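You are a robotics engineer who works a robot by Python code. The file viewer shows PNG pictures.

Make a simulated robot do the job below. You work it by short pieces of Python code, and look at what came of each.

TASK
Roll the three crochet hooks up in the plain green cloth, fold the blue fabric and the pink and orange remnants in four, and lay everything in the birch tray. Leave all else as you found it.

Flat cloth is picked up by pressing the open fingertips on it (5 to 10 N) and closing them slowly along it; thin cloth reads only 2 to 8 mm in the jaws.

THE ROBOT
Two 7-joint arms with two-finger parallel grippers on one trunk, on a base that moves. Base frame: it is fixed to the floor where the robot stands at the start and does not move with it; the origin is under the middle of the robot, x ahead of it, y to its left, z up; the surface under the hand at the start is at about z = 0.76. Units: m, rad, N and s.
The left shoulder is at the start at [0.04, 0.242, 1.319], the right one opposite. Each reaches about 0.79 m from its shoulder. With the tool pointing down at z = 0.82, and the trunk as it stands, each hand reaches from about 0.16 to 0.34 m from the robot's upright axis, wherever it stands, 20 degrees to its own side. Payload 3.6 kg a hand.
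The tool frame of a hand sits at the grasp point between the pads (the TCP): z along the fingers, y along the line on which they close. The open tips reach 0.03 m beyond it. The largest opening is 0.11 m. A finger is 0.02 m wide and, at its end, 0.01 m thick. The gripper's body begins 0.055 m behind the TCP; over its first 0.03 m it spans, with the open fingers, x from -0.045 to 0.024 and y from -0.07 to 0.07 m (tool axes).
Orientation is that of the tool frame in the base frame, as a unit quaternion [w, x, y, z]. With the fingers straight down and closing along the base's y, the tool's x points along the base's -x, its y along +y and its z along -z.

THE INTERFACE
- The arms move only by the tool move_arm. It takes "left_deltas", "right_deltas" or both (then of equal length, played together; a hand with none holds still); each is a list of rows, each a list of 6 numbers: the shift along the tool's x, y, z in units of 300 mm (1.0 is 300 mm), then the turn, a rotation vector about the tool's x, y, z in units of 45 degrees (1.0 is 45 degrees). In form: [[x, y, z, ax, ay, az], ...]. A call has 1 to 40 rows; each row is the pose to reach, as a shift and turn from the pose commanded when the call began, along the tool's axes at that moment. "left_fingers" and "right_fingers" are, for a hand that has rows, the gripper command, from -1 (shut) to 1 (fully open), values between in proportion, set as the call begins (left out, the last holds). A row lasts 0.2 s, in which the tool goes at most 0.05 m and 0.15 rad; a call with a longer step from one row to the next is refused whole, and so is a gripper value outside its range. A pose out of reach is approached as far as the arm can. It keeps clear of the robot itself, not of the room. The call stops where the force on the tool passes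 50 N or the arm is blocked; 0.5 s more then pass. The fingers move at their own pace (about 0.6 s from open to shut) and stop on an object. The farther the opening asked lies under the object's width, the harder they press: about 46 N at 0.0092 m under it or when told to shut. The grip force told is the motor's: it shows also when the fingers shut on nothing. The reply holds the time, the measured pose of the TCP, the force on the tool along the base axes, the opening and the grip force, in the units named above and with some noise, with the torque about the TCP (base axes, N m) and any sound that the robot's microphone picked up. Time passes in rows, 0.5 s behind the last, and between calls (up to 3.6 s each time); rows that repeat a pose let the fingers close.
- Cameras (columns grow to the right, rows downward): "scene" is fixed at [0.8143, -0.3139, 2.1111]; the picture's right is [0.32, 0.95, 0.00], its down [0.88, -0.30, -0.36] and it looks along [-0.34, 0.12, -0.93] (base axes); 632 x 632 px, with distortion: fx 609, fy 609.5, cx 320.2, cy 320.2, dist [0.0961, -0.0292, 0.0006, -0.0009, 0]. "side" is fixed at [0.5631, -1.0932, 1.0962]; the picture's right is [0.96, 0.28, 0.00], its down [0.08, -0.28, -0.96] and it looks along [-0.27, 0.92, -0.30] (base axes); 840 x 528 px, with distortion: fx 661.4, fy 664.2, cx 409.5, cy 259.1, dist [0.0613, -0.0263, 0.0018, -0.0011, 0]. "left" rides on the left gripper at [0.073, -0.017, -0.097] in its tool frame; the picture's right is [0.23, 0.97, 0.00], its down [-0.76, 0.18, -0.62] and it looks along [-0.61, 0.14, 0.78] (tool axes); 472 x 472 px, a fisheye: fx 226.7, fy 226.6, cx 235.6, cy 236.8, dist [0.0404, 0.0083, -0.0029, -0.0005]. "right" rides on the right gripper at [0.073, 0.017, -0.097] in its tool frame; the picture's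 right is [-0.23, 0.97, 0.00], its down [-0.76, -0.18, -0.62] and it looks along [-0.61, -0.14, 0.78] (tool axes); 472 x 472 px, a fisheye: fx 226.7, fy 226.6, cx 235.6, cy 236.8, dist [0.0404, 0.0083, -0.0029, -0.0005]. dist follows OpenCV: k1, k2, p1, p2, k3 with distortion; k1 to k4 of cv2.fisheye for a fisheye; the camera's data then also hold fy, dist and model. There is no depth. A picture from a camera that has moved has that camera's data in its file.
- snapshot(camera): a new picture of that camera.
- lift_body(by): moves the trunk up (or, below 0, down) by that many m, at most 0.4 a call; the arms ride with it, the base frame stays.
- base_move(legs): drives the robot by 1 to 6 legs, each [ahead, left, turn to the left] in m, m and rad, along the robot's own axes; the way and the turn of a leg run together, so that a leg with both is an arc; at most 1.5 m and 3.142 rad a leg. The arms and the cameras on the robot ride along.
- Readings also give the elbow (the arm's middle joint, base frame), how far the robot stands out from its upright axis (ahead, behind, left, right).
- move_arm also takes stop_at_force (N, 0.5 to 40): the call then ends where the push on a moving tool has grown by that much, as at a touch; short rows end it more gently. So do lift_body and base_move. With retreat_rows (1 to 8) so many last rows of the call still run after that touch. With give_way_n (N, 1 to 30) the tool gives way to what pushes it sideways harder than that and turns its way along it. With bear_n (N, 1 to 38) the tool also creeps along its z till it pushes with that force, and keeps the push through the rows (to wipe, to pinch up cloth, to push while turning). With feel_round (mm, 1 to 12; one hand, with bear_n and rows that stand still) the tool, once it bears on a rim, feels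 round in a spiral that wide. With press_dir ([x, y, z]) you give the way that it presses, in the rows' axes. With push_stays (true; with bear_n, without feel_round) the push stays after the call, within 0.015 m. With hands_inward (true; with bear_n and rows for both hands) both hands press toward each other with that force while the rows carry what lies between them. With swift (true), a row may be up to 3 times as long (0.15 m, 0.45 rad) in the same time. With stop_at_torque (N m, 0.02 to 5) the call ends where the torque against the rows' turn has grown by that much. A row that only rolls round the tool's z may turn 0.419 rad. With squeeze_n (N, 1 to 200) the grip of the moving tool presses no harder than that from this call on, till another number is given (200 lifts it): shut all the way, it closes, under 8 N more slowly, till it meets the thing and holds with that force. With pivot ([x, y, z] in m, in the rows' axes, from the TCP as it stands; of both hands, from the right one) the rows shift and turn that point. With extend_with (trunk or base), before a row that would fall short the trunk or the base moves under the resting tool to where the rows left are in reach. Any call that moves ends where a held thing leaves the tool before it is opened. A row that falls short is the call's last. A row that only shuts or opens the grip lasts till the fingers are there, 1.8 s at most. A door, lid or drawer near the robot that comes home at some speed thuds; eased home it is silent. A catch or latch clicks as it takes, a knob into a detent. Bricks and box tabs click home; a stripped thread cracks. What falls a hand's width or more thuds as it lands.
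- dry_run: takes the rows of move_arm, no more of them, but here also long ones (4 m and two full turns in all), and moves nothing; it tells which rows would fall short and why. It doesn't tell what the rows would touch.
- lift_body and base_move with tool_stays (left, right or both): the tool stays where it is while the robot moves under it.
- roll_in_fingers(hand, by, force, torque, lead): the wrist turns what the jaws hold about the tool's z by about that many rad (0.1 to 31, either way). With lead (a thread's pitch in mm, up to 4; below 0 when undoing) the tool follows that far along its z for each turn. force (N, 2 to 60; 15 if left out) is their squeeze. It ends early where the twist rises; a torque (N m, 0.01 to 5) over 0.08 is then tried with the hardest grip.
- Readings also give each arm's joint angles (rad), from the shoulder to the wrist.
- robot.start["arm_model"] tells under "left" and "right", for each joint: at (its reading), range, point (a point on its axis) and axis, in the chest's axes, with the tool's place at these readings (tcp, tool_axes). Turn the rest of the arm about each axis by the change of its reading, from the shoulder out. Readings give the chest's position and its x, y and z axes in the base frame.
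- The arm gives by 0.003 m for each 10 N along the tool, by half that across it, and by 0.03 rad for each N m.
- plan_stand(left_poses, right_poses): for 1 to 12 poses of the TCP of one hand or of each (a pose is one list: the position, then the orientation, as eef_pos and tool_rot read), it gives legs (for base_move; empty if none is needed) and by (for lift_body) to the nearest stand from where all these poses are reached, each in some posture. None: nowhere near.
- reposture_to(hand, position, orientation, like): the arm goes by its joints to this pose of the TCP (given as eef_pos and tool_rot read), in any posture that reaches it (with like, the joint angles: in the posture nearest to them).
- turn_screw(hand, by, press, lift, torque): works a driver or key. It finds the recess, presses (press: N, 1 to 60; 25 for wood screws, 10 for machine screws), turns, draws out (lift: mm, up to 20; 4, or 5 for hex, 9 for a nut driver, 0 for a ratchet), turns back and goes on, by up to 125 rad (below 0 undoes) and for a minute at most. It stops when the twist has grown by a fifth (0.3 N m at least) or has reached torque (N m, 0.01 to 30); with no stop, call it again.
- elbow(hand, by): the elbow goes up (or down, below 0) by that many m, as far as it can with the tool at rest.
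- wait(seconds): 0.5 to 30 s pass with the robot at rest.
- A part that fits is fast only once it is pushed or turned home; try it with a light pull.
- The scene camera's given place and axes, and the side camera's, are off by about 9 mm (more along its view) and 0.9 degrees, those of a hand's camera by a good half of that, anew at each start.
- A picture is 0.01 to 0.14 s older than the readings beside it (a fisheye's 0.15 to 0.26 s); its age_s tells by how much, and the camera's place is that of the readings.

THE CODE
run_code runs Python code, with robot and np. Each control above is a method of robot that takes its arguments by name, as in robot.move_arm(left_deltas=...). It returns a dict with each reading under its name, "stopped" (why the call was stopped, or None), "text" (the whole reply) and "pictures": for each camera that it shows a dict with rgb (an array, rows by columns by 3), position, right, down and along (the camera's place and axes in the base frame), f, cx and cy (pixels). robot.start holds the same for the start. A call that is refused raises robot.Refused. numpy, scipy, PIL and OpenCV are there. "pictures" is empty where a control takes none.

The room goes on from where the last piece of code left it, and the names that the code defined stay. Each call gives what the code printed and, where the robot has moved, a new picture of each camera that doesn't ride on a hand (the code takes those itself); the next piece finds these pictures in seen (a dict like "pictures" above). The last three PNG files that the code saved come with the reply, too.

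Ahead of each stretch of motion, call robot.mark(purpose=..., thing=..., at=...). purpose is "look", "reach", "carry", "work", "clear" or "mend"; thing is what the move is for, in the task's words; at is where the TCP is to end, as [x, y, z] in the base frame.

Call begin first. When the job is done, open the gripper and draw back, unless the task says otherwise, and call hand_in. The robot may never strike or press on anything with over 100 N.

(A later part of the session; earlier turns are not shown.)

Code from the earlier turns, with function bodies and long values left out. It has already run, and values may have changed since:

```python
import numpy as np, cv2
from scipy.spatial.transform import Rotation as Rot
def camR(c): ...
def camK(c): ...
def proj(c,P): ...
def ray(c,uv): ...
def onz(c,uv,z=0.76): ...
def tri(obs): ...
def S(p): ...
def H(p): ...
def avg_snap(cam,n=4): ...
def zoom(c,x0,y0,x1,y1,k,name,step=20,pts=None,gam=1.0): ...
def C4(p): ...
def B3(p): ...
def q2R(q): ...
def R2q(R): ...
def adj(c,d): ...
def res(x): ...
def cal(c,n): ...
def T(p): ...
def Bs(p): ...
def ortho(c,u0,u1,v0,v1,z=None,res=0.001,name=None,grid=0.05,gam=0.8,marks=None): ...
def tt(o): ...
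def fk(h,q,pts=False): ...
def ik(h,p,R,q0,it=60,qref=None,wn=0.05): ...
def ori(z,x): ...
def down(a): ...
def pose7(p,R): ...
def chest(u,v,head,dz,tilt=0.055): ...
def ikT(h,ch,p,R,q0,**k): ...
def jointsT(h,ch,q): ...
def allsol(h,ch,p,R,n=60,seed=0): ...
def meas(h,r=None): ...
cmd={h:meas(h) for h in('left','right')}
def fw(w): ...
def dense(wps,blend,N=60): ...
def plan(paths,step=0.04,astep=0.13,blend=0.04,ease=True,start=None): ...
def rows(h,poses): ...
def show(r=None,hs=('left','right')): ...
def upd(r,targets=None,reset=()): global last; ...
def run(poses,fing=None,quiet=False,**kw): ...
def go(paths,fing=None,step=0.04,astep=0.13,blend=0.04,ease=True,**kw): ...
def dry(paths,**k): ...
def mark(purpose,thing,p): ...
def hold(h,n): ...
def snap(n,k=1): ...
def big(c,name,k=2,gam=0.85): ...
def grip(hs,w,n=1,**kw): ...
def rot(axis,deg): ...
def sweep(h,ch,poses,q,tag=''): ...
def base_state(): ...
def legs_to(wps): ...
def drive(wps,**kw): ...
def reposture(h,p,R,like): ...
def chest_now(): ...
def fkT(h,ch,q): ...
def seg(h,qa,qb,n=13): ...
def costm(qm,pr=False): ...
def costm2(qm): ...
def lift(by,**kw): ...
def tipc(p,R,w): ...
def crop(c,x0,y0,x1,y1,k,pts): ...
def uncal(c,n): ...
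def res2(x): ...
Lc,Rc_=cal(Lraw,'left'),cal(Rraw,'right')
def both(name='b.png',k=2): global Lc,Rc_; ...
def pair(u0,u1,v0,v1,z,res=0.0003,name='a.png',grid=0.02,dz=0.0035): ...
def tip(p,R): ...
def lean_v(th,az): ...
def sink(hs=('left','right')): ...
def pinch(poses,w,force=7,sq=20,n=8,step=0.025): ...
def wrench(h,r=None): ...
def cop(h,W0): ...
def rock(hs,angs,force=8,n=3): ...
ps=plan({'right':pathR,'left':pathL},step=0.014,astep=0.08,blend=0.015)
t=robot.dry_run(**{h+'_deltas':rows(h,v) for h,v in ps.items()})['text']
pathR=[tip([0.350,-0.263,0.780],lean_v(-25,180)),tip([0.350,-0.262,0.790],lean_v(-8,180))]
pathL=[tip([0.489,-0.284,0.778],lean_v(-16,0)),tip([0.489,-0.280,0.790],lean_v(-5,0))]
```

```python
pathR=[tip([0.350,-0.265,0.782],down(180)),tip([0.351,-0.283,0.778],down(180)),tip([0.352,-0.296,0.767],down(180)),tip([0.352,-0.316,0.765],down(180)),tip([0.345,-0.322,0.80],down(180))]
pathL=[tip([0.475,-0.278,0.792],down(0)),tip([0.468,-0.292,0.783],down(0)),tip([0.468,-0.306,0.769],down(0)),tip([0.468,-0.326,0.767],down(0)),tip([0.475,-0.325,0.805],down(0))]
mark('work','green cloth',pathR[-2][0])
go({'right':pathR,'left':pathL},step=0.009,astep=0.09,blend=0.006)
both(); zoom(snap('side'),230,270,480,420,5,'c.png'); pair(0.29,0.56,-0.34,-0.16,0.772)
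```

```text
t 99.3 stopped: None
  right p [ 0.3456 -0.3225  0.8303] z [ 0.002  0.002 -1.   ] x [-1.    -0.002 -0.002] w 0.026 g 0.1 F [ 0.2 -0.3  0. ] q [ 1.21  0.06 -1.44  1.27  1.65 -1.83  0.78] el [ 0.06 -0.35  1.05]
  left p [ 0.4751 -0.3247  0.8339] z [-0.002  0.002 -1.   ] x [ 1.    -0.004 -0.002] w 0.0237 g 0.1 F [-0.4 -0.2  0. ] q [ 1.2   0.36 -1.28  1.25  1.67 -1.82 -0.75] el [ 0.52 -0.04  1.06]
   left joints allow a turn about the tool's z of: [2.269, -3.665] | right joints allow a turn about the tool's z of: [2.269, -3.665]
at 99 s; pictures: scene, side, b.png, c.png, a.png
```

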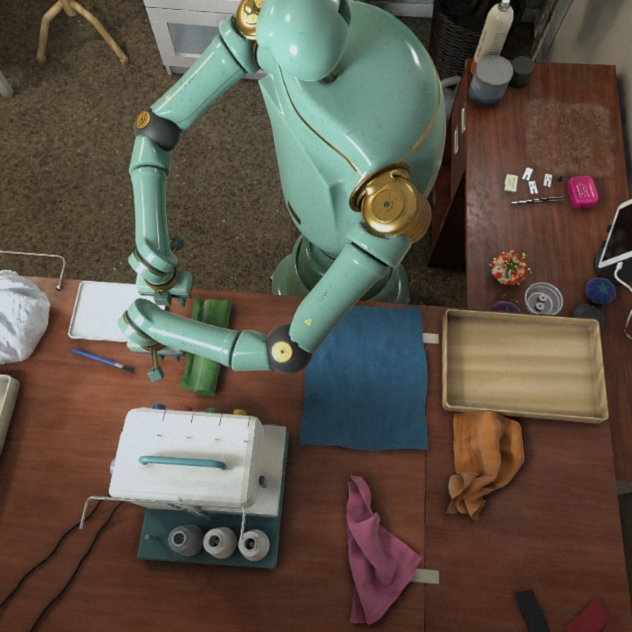

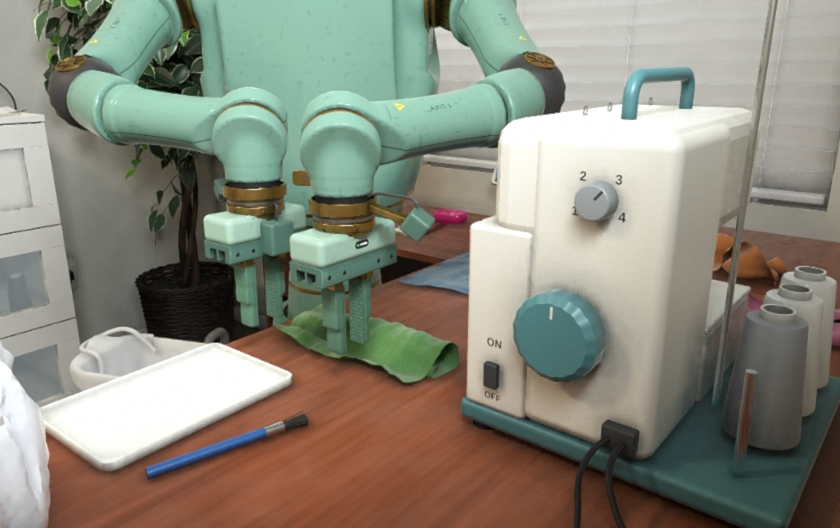

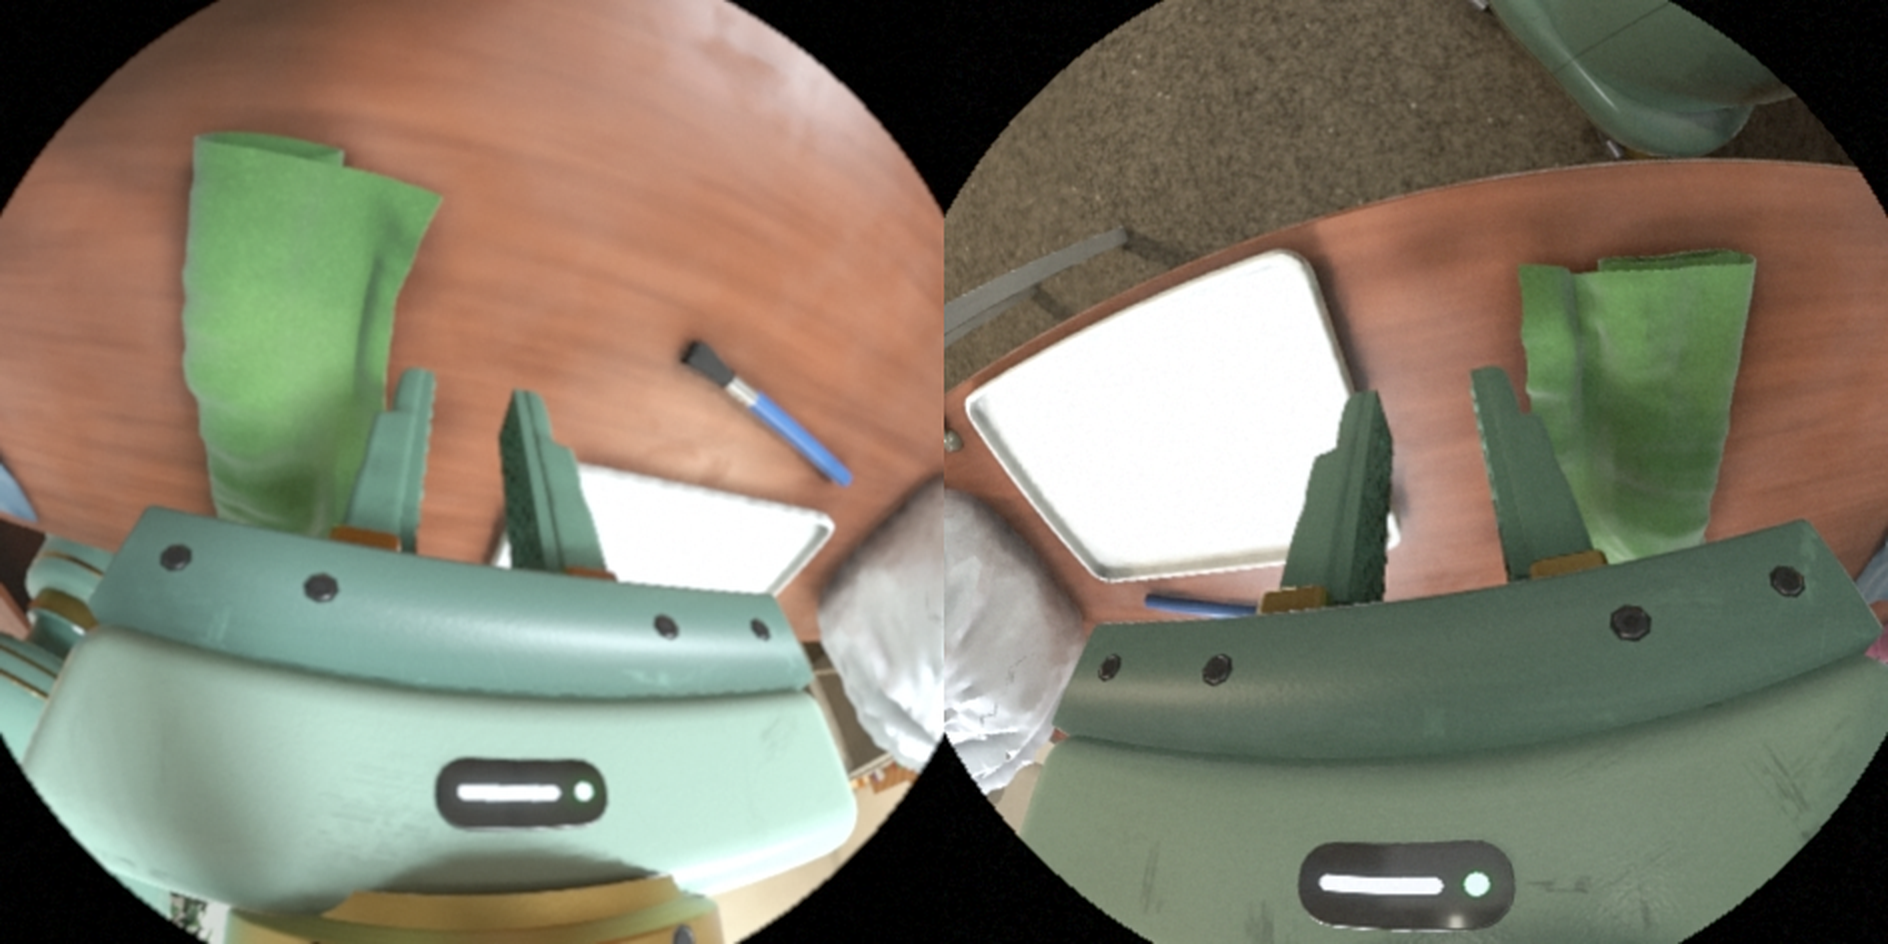

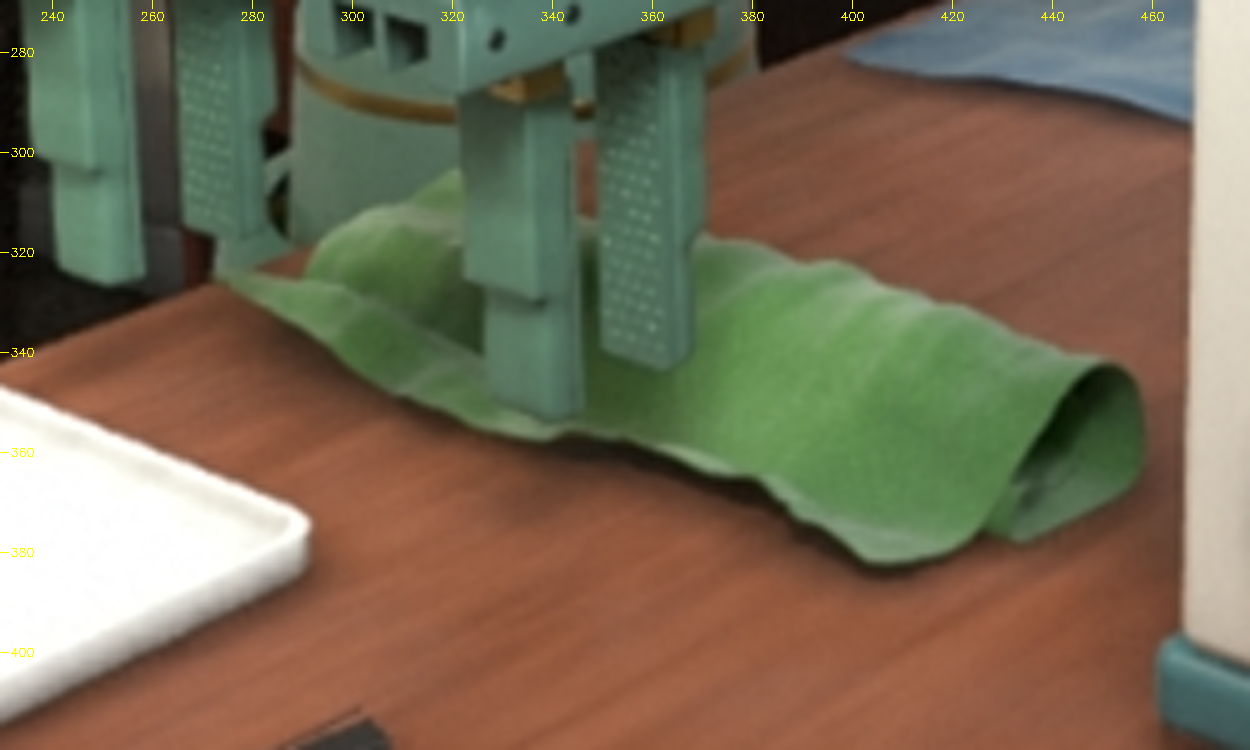

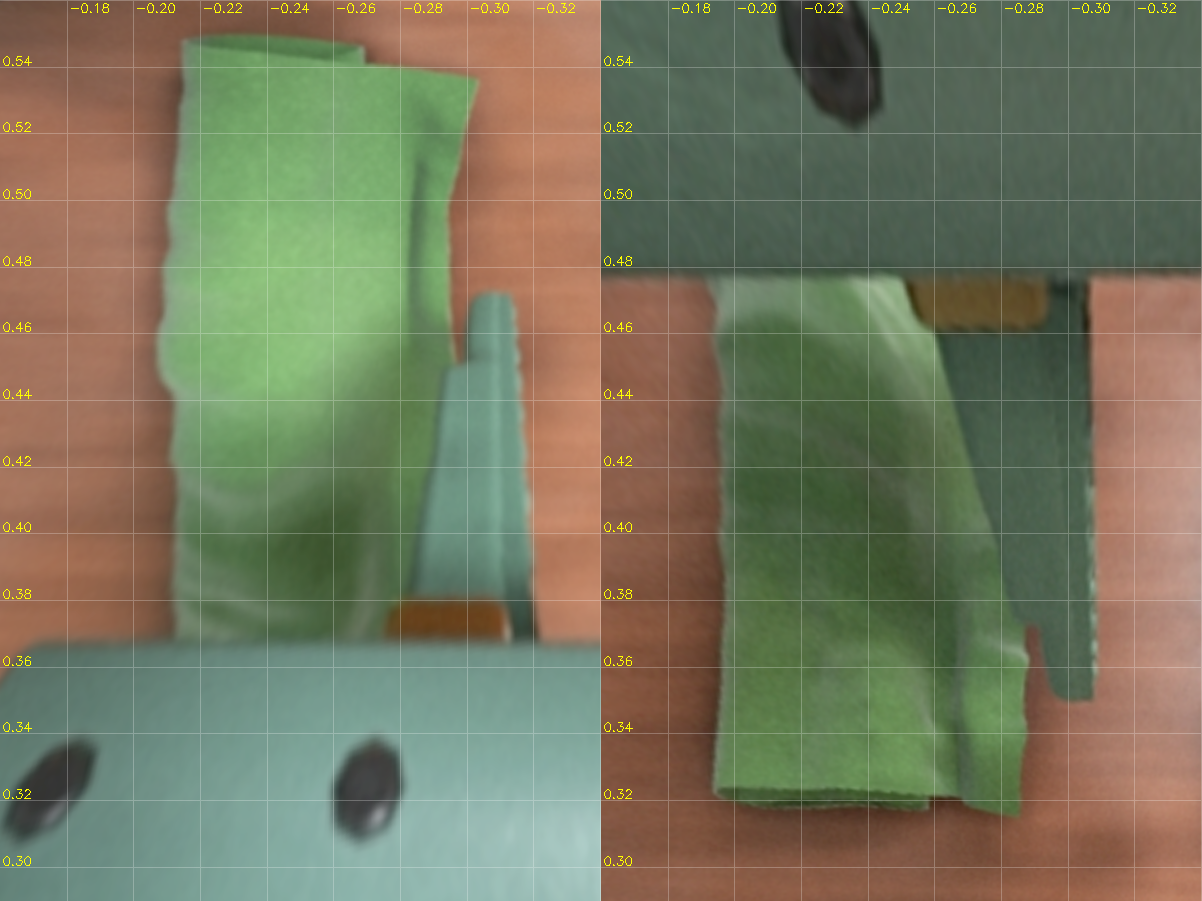

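```python
pathR=[([0.29,-0.33,0.87],down(180)),([0.20,-0.34,0.89],down(175)),([0.15,-0.34,0.90],down(170))]
pathL=[([0.468,-0.285,0.855],down(60)),([0.44,-0.25,0.855],down(125)),([0.408,-0.239,0.835],down(180))]
mark('reach','green cloth with the crochet hooks',[0.408,-0.239,0.796])
ps=plan({'right':pathR,'left':pathL},step=0.04,astep=0.14,blend=0.03)
t=robot.dry_run(**{h+'_deltas':rows(h,v) for h,v in ps.items()})['text']; print(t)
if 'every row' in t:
    run(ps,{'left':0.074,'right':0.034}); both(); ortho(Lc,0.29,0.56,-0.34,-0.16,z=0.773,res=0.0003,grid=0.02,name='a.png')
```

```text
left hand would fall short: row 24 (row 24: joint 7 at its end (1 is at the shoulder); short by 0.001 m and 0.471 rad; another posture of the arm reaches the last pose; with extend_with the robot looks for a place from which the rows are in reach)
at 99 s; pictures: scene, side
```

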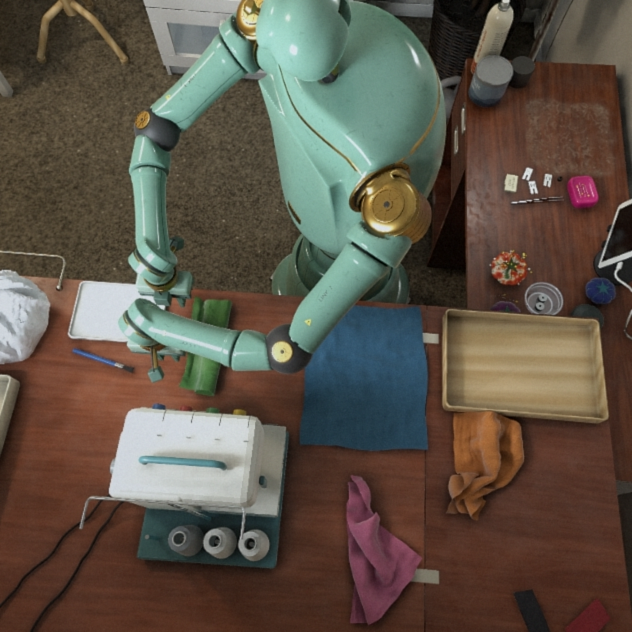

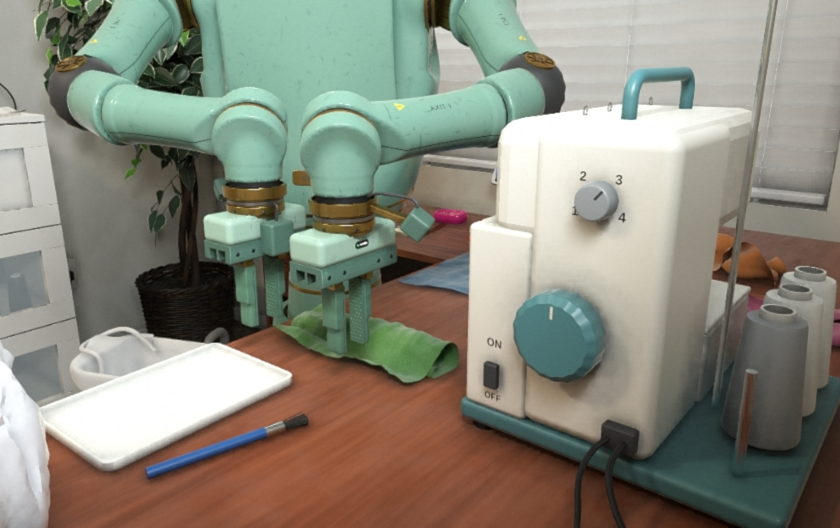

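```python
def rows(h,poses):
    p0,R0_=cmd[h]; out=[]; prev=np.zeros(3)
    for p,R in poses:
        rv=Rot.from_matrix(R0_.T@R).as_rotvec(); a=np.linalg.norm(rv)
        if a>1e-6:
            alt=rv*(a-2*np.pi)/a
            if np.linalg.norm(alt-prev)<np.linalg.norm(rv-prev): rv=alt
        prev=rv; out.append([float(x) for x in np.r_[R0_.T@(np.array(p)-p0)/0.3,rv/(np.pi/4)]])
    return out
def safe(paths,fing=None,step=0.04,astep=0.14,blend=0.03,ease=True,**kw):
    ps=plan(paths,step,astep,blend,ease)
    t=robot.dry_run(**{h+'_deltas':rows(h,v) for h,v in ps.items()})['text']
    if 'every row' not in t: print('NOT RUN:',t); return None
    return run(ps,fing,**kw)
if safe({'right':pathR,'left':pathL},{'left':0.074,'right':0.034}):
    both(); ortho(Lc,0.29,0.56,-0.34,-0.16,z=0.773,res=0.0003,grid=0.02,name='a.png')
```

```text
t 104.5 stopped: None
  right p [ 0.15   -0.3398  0.9004] z [ 0.    -0.004 -1.   ] x [-0.985  0.17  -0.001] w 0.034 g 0.0 F [ 0.1  0.  -0.3] q [ 1.29  0.72 -1.46  2.12  1.84 -1.94  1.19] el [-0.13 -0.42  1.09]
  left p [ 0.408  -0.2392  0.8341] z [-0.001  0.004 -1.   ] x [-1.     0.002  0.001] w 0.0743 g 0.1 F [-0.1  0.1  0.1] q [ 1.26  0.56 -1.56  1.77  1.69 -1.72  2.75] el [0.56 0.   1.08]
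   left joints allow a turn about the tool's z of: [5.76, -0.175] | right joints allow a turn about the tool's z of: [1.92, -4.538]
at 104 s; pictures: scene, side, b.png, a.png
```

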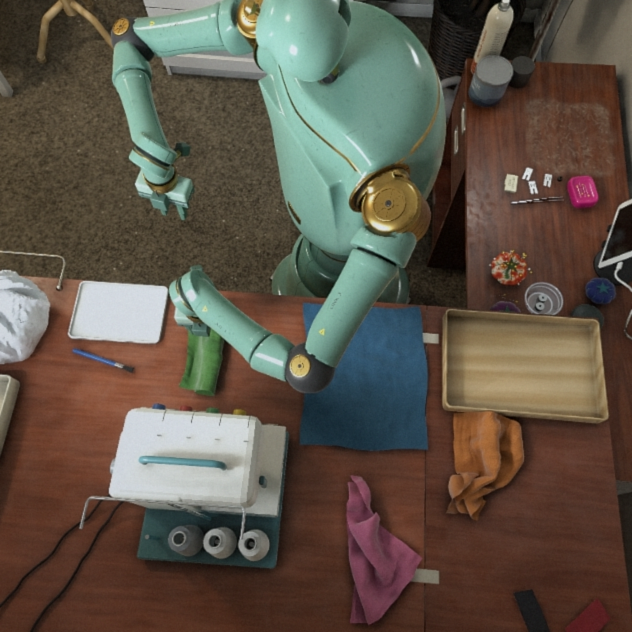

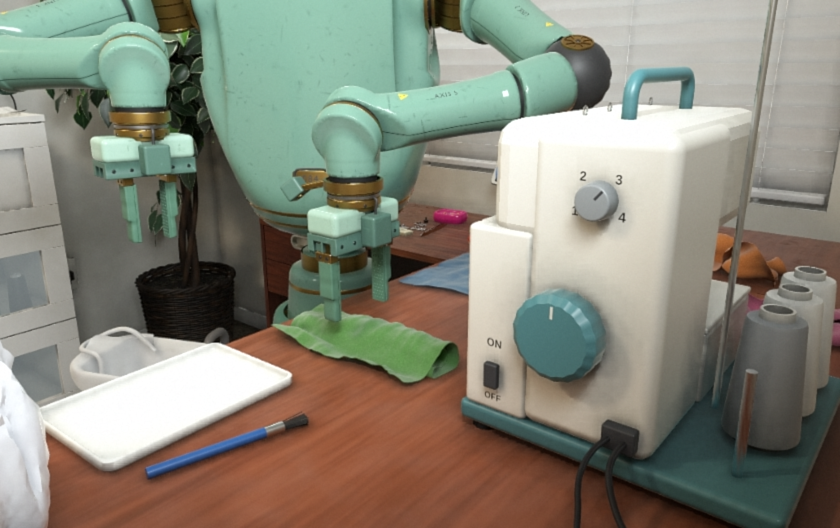

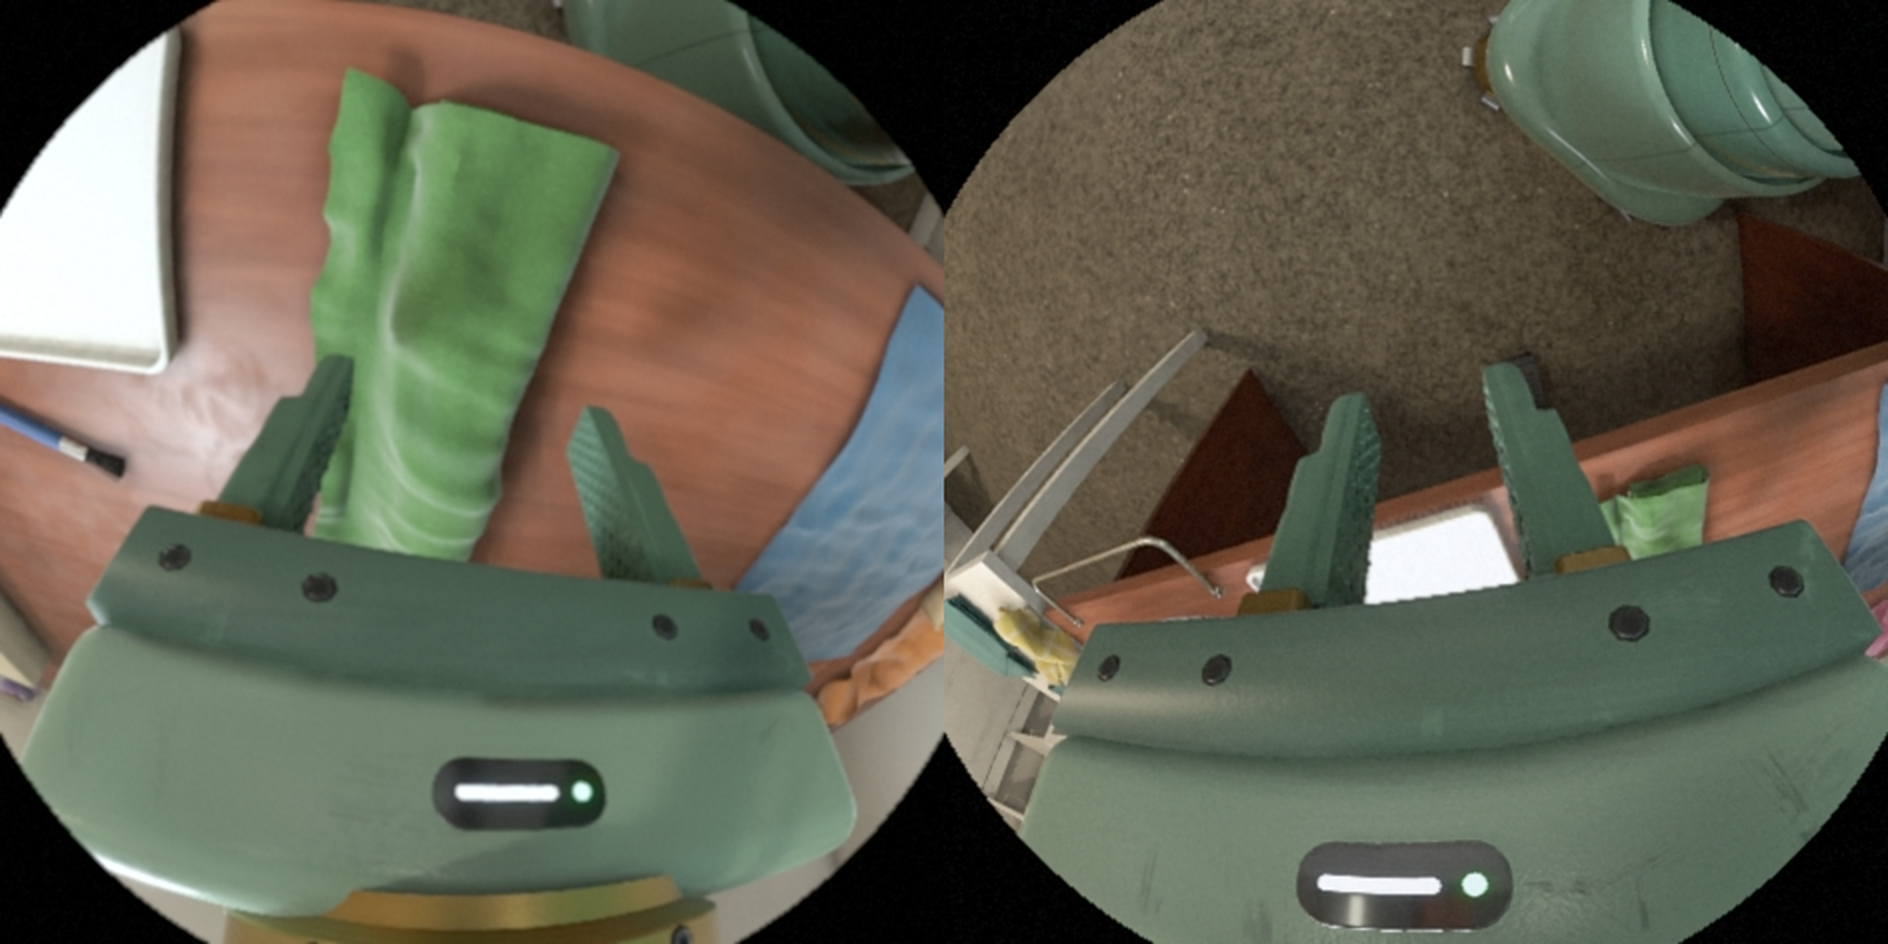

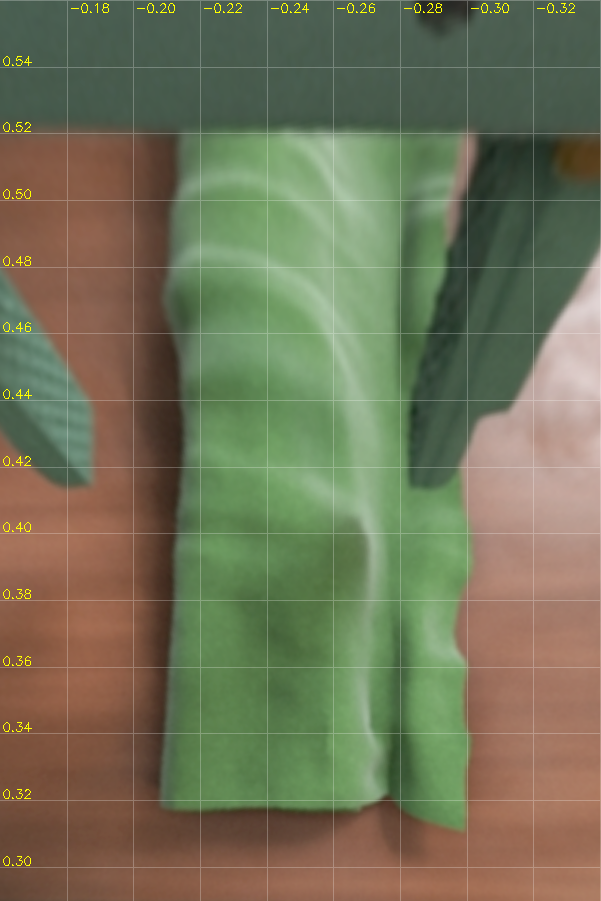

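```python
Rfloor=snap('right',3)
ortho(Rfloor,-0.3,1.1,-0.9,0.7,z=0.0,res=0.0014,grid=0.1,gam=0.5,name='a.png')
print(T(onz(Rfloor,[H((1738-944,213)),H((1748-944,380)),H((1251-944,370)),H((1530-944,356))],0.0)))
print(base_state())
```

```text
[[ 0.3924  0.3506  0.    ]
 [ 0.863   0.3556  0.    ]
 [ 0.3498 -0.8811  0.    ]
 [ 0.5866 -0.2402  0.    ]]
(np.float64(0.06312822804882001), np.float64(0.06224071676496164), np.float64(-0.990538765745351))
at 104 s; pictures: a.png
```

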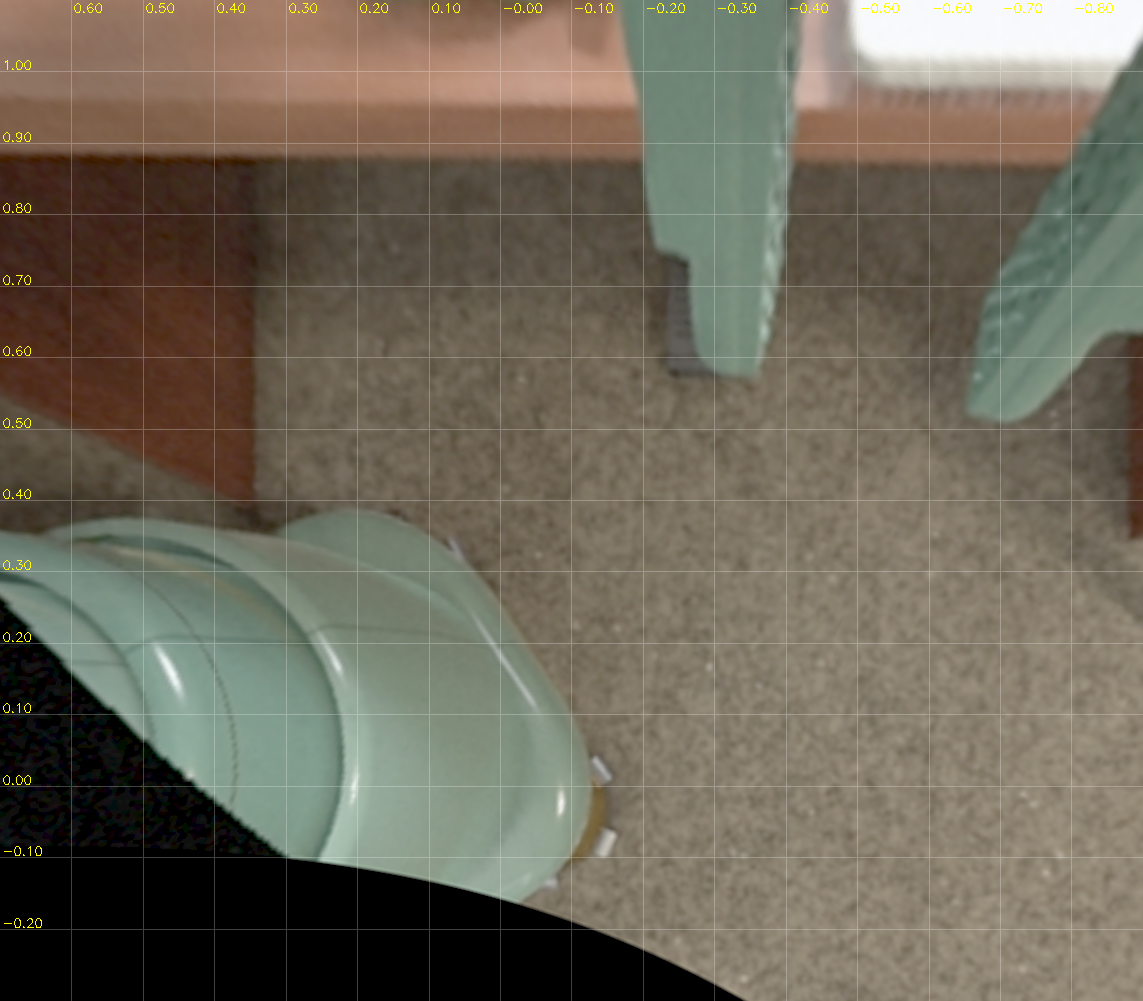

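```python
go({'left':[([0.406,-0.2425,0.7965],down(180))]},step=0.015)
r=grip('left',0.0,squeeze_n=18)
if r['left_grasp_force']<12: r=robot.wait(seconds=0.6); upd(r); show(r,('left',))
both(); zoom(snap('side'),230,270,480,420,5,'c.png')
```

```text
t 105.8 stopped: None
  left p [ 0.4054 -0.2426  0.7958] z [-0.002  0.002 -1.   ] x [-1.    -0.002  0.002] w 0.0743 g 0.1 F [-0.3 -0.1 -0.2] q [ 1.19  0.52 -1.56  1.68  1.59 -1.65  2.69] el [ 0.55 -0.    1.05]
   left joints allow a turn about the tool's z of: [5.585, -0.175]
t 108.0 stopped: None
  left p [ 0.4057 -0.2428  0.7982] z [-0.004 -0.003 -1.   ] x [-1.    -0.002  0.004] w 0.0414 g 17.5 F [-0.1  1.7  5.8] q [ 1.19  0.52 -1.56  1.68  1.59 -1.65  2.69] el [0.55 0.   1.06]
   left joints allow a turn about the tool's z of: [5.585, -0.175]
at 109 s; pictures: scene, side, b.png, c.png
```

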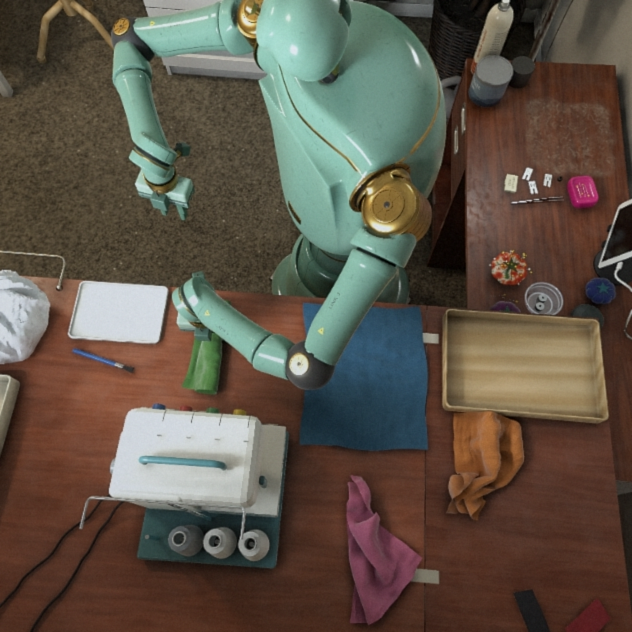

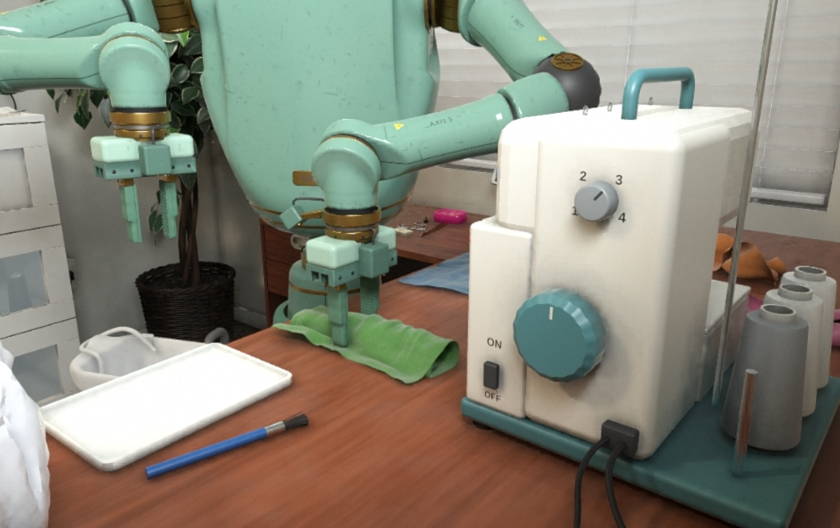

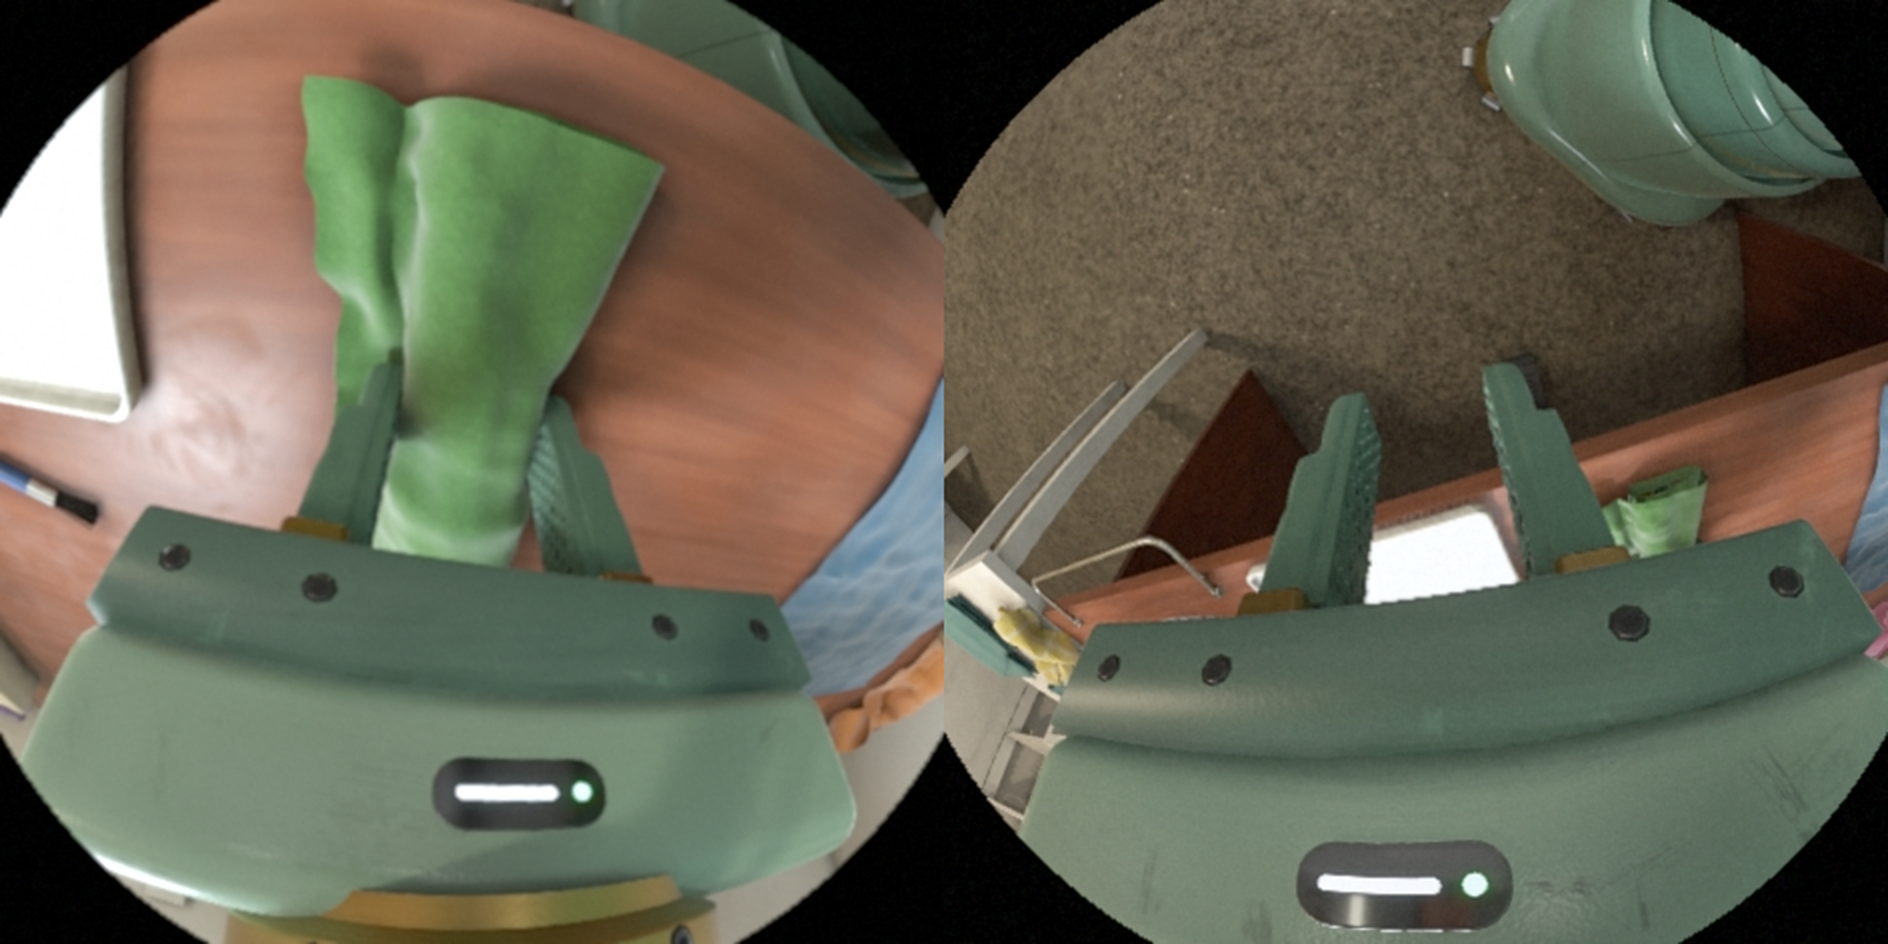

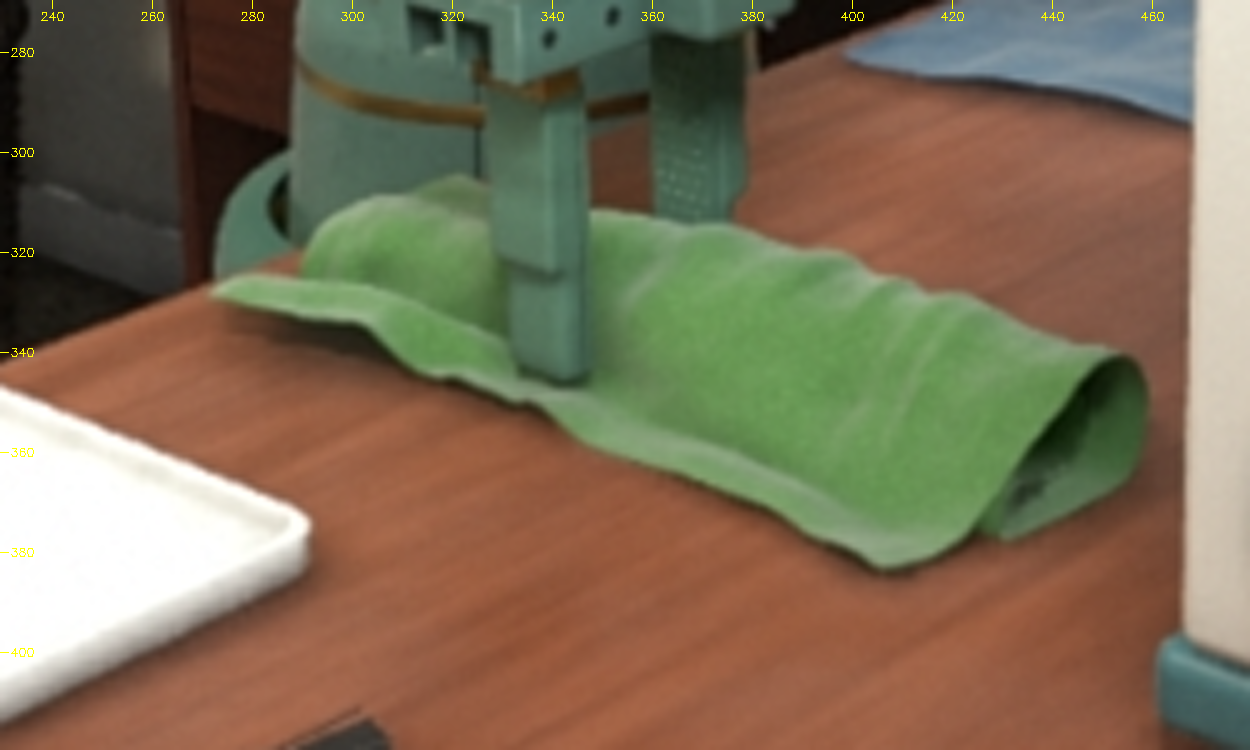

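```python
mark('carry','green cloth with the crochet hooks',[0.48,0.52,0.82])
sink(('left',))
run({'left':[(np.array([0.406,-0.2425,z]),down(180)) for z in(0.800,0.805,0.813,0.825,0.838)]})
both(); zoom(snap('side'),230,240,480,420,5,'c.png'); zoom(Rc_,300,190,420,300,8,'a.png',gam=0.7)
```

```text
t 110.6 stopped: None
  left p [ 0.4062 -0.2421  0.838 ] z [ 0.002  0.    -1.   ] x [-1.    -0.    -0.002] w 0.0391 g 16.2 F [-0.1  0.3 -0.5] q [ 1.27  0.55 -1.56  1.77  1.69 -1.73  2.76] el [ 0.56 -0.    1.08]
   left joints allow a turn about the tool's z of: [5.76, -0.175]
at 112 s; pictures: scene, side, b.png, c.png, a.png
```

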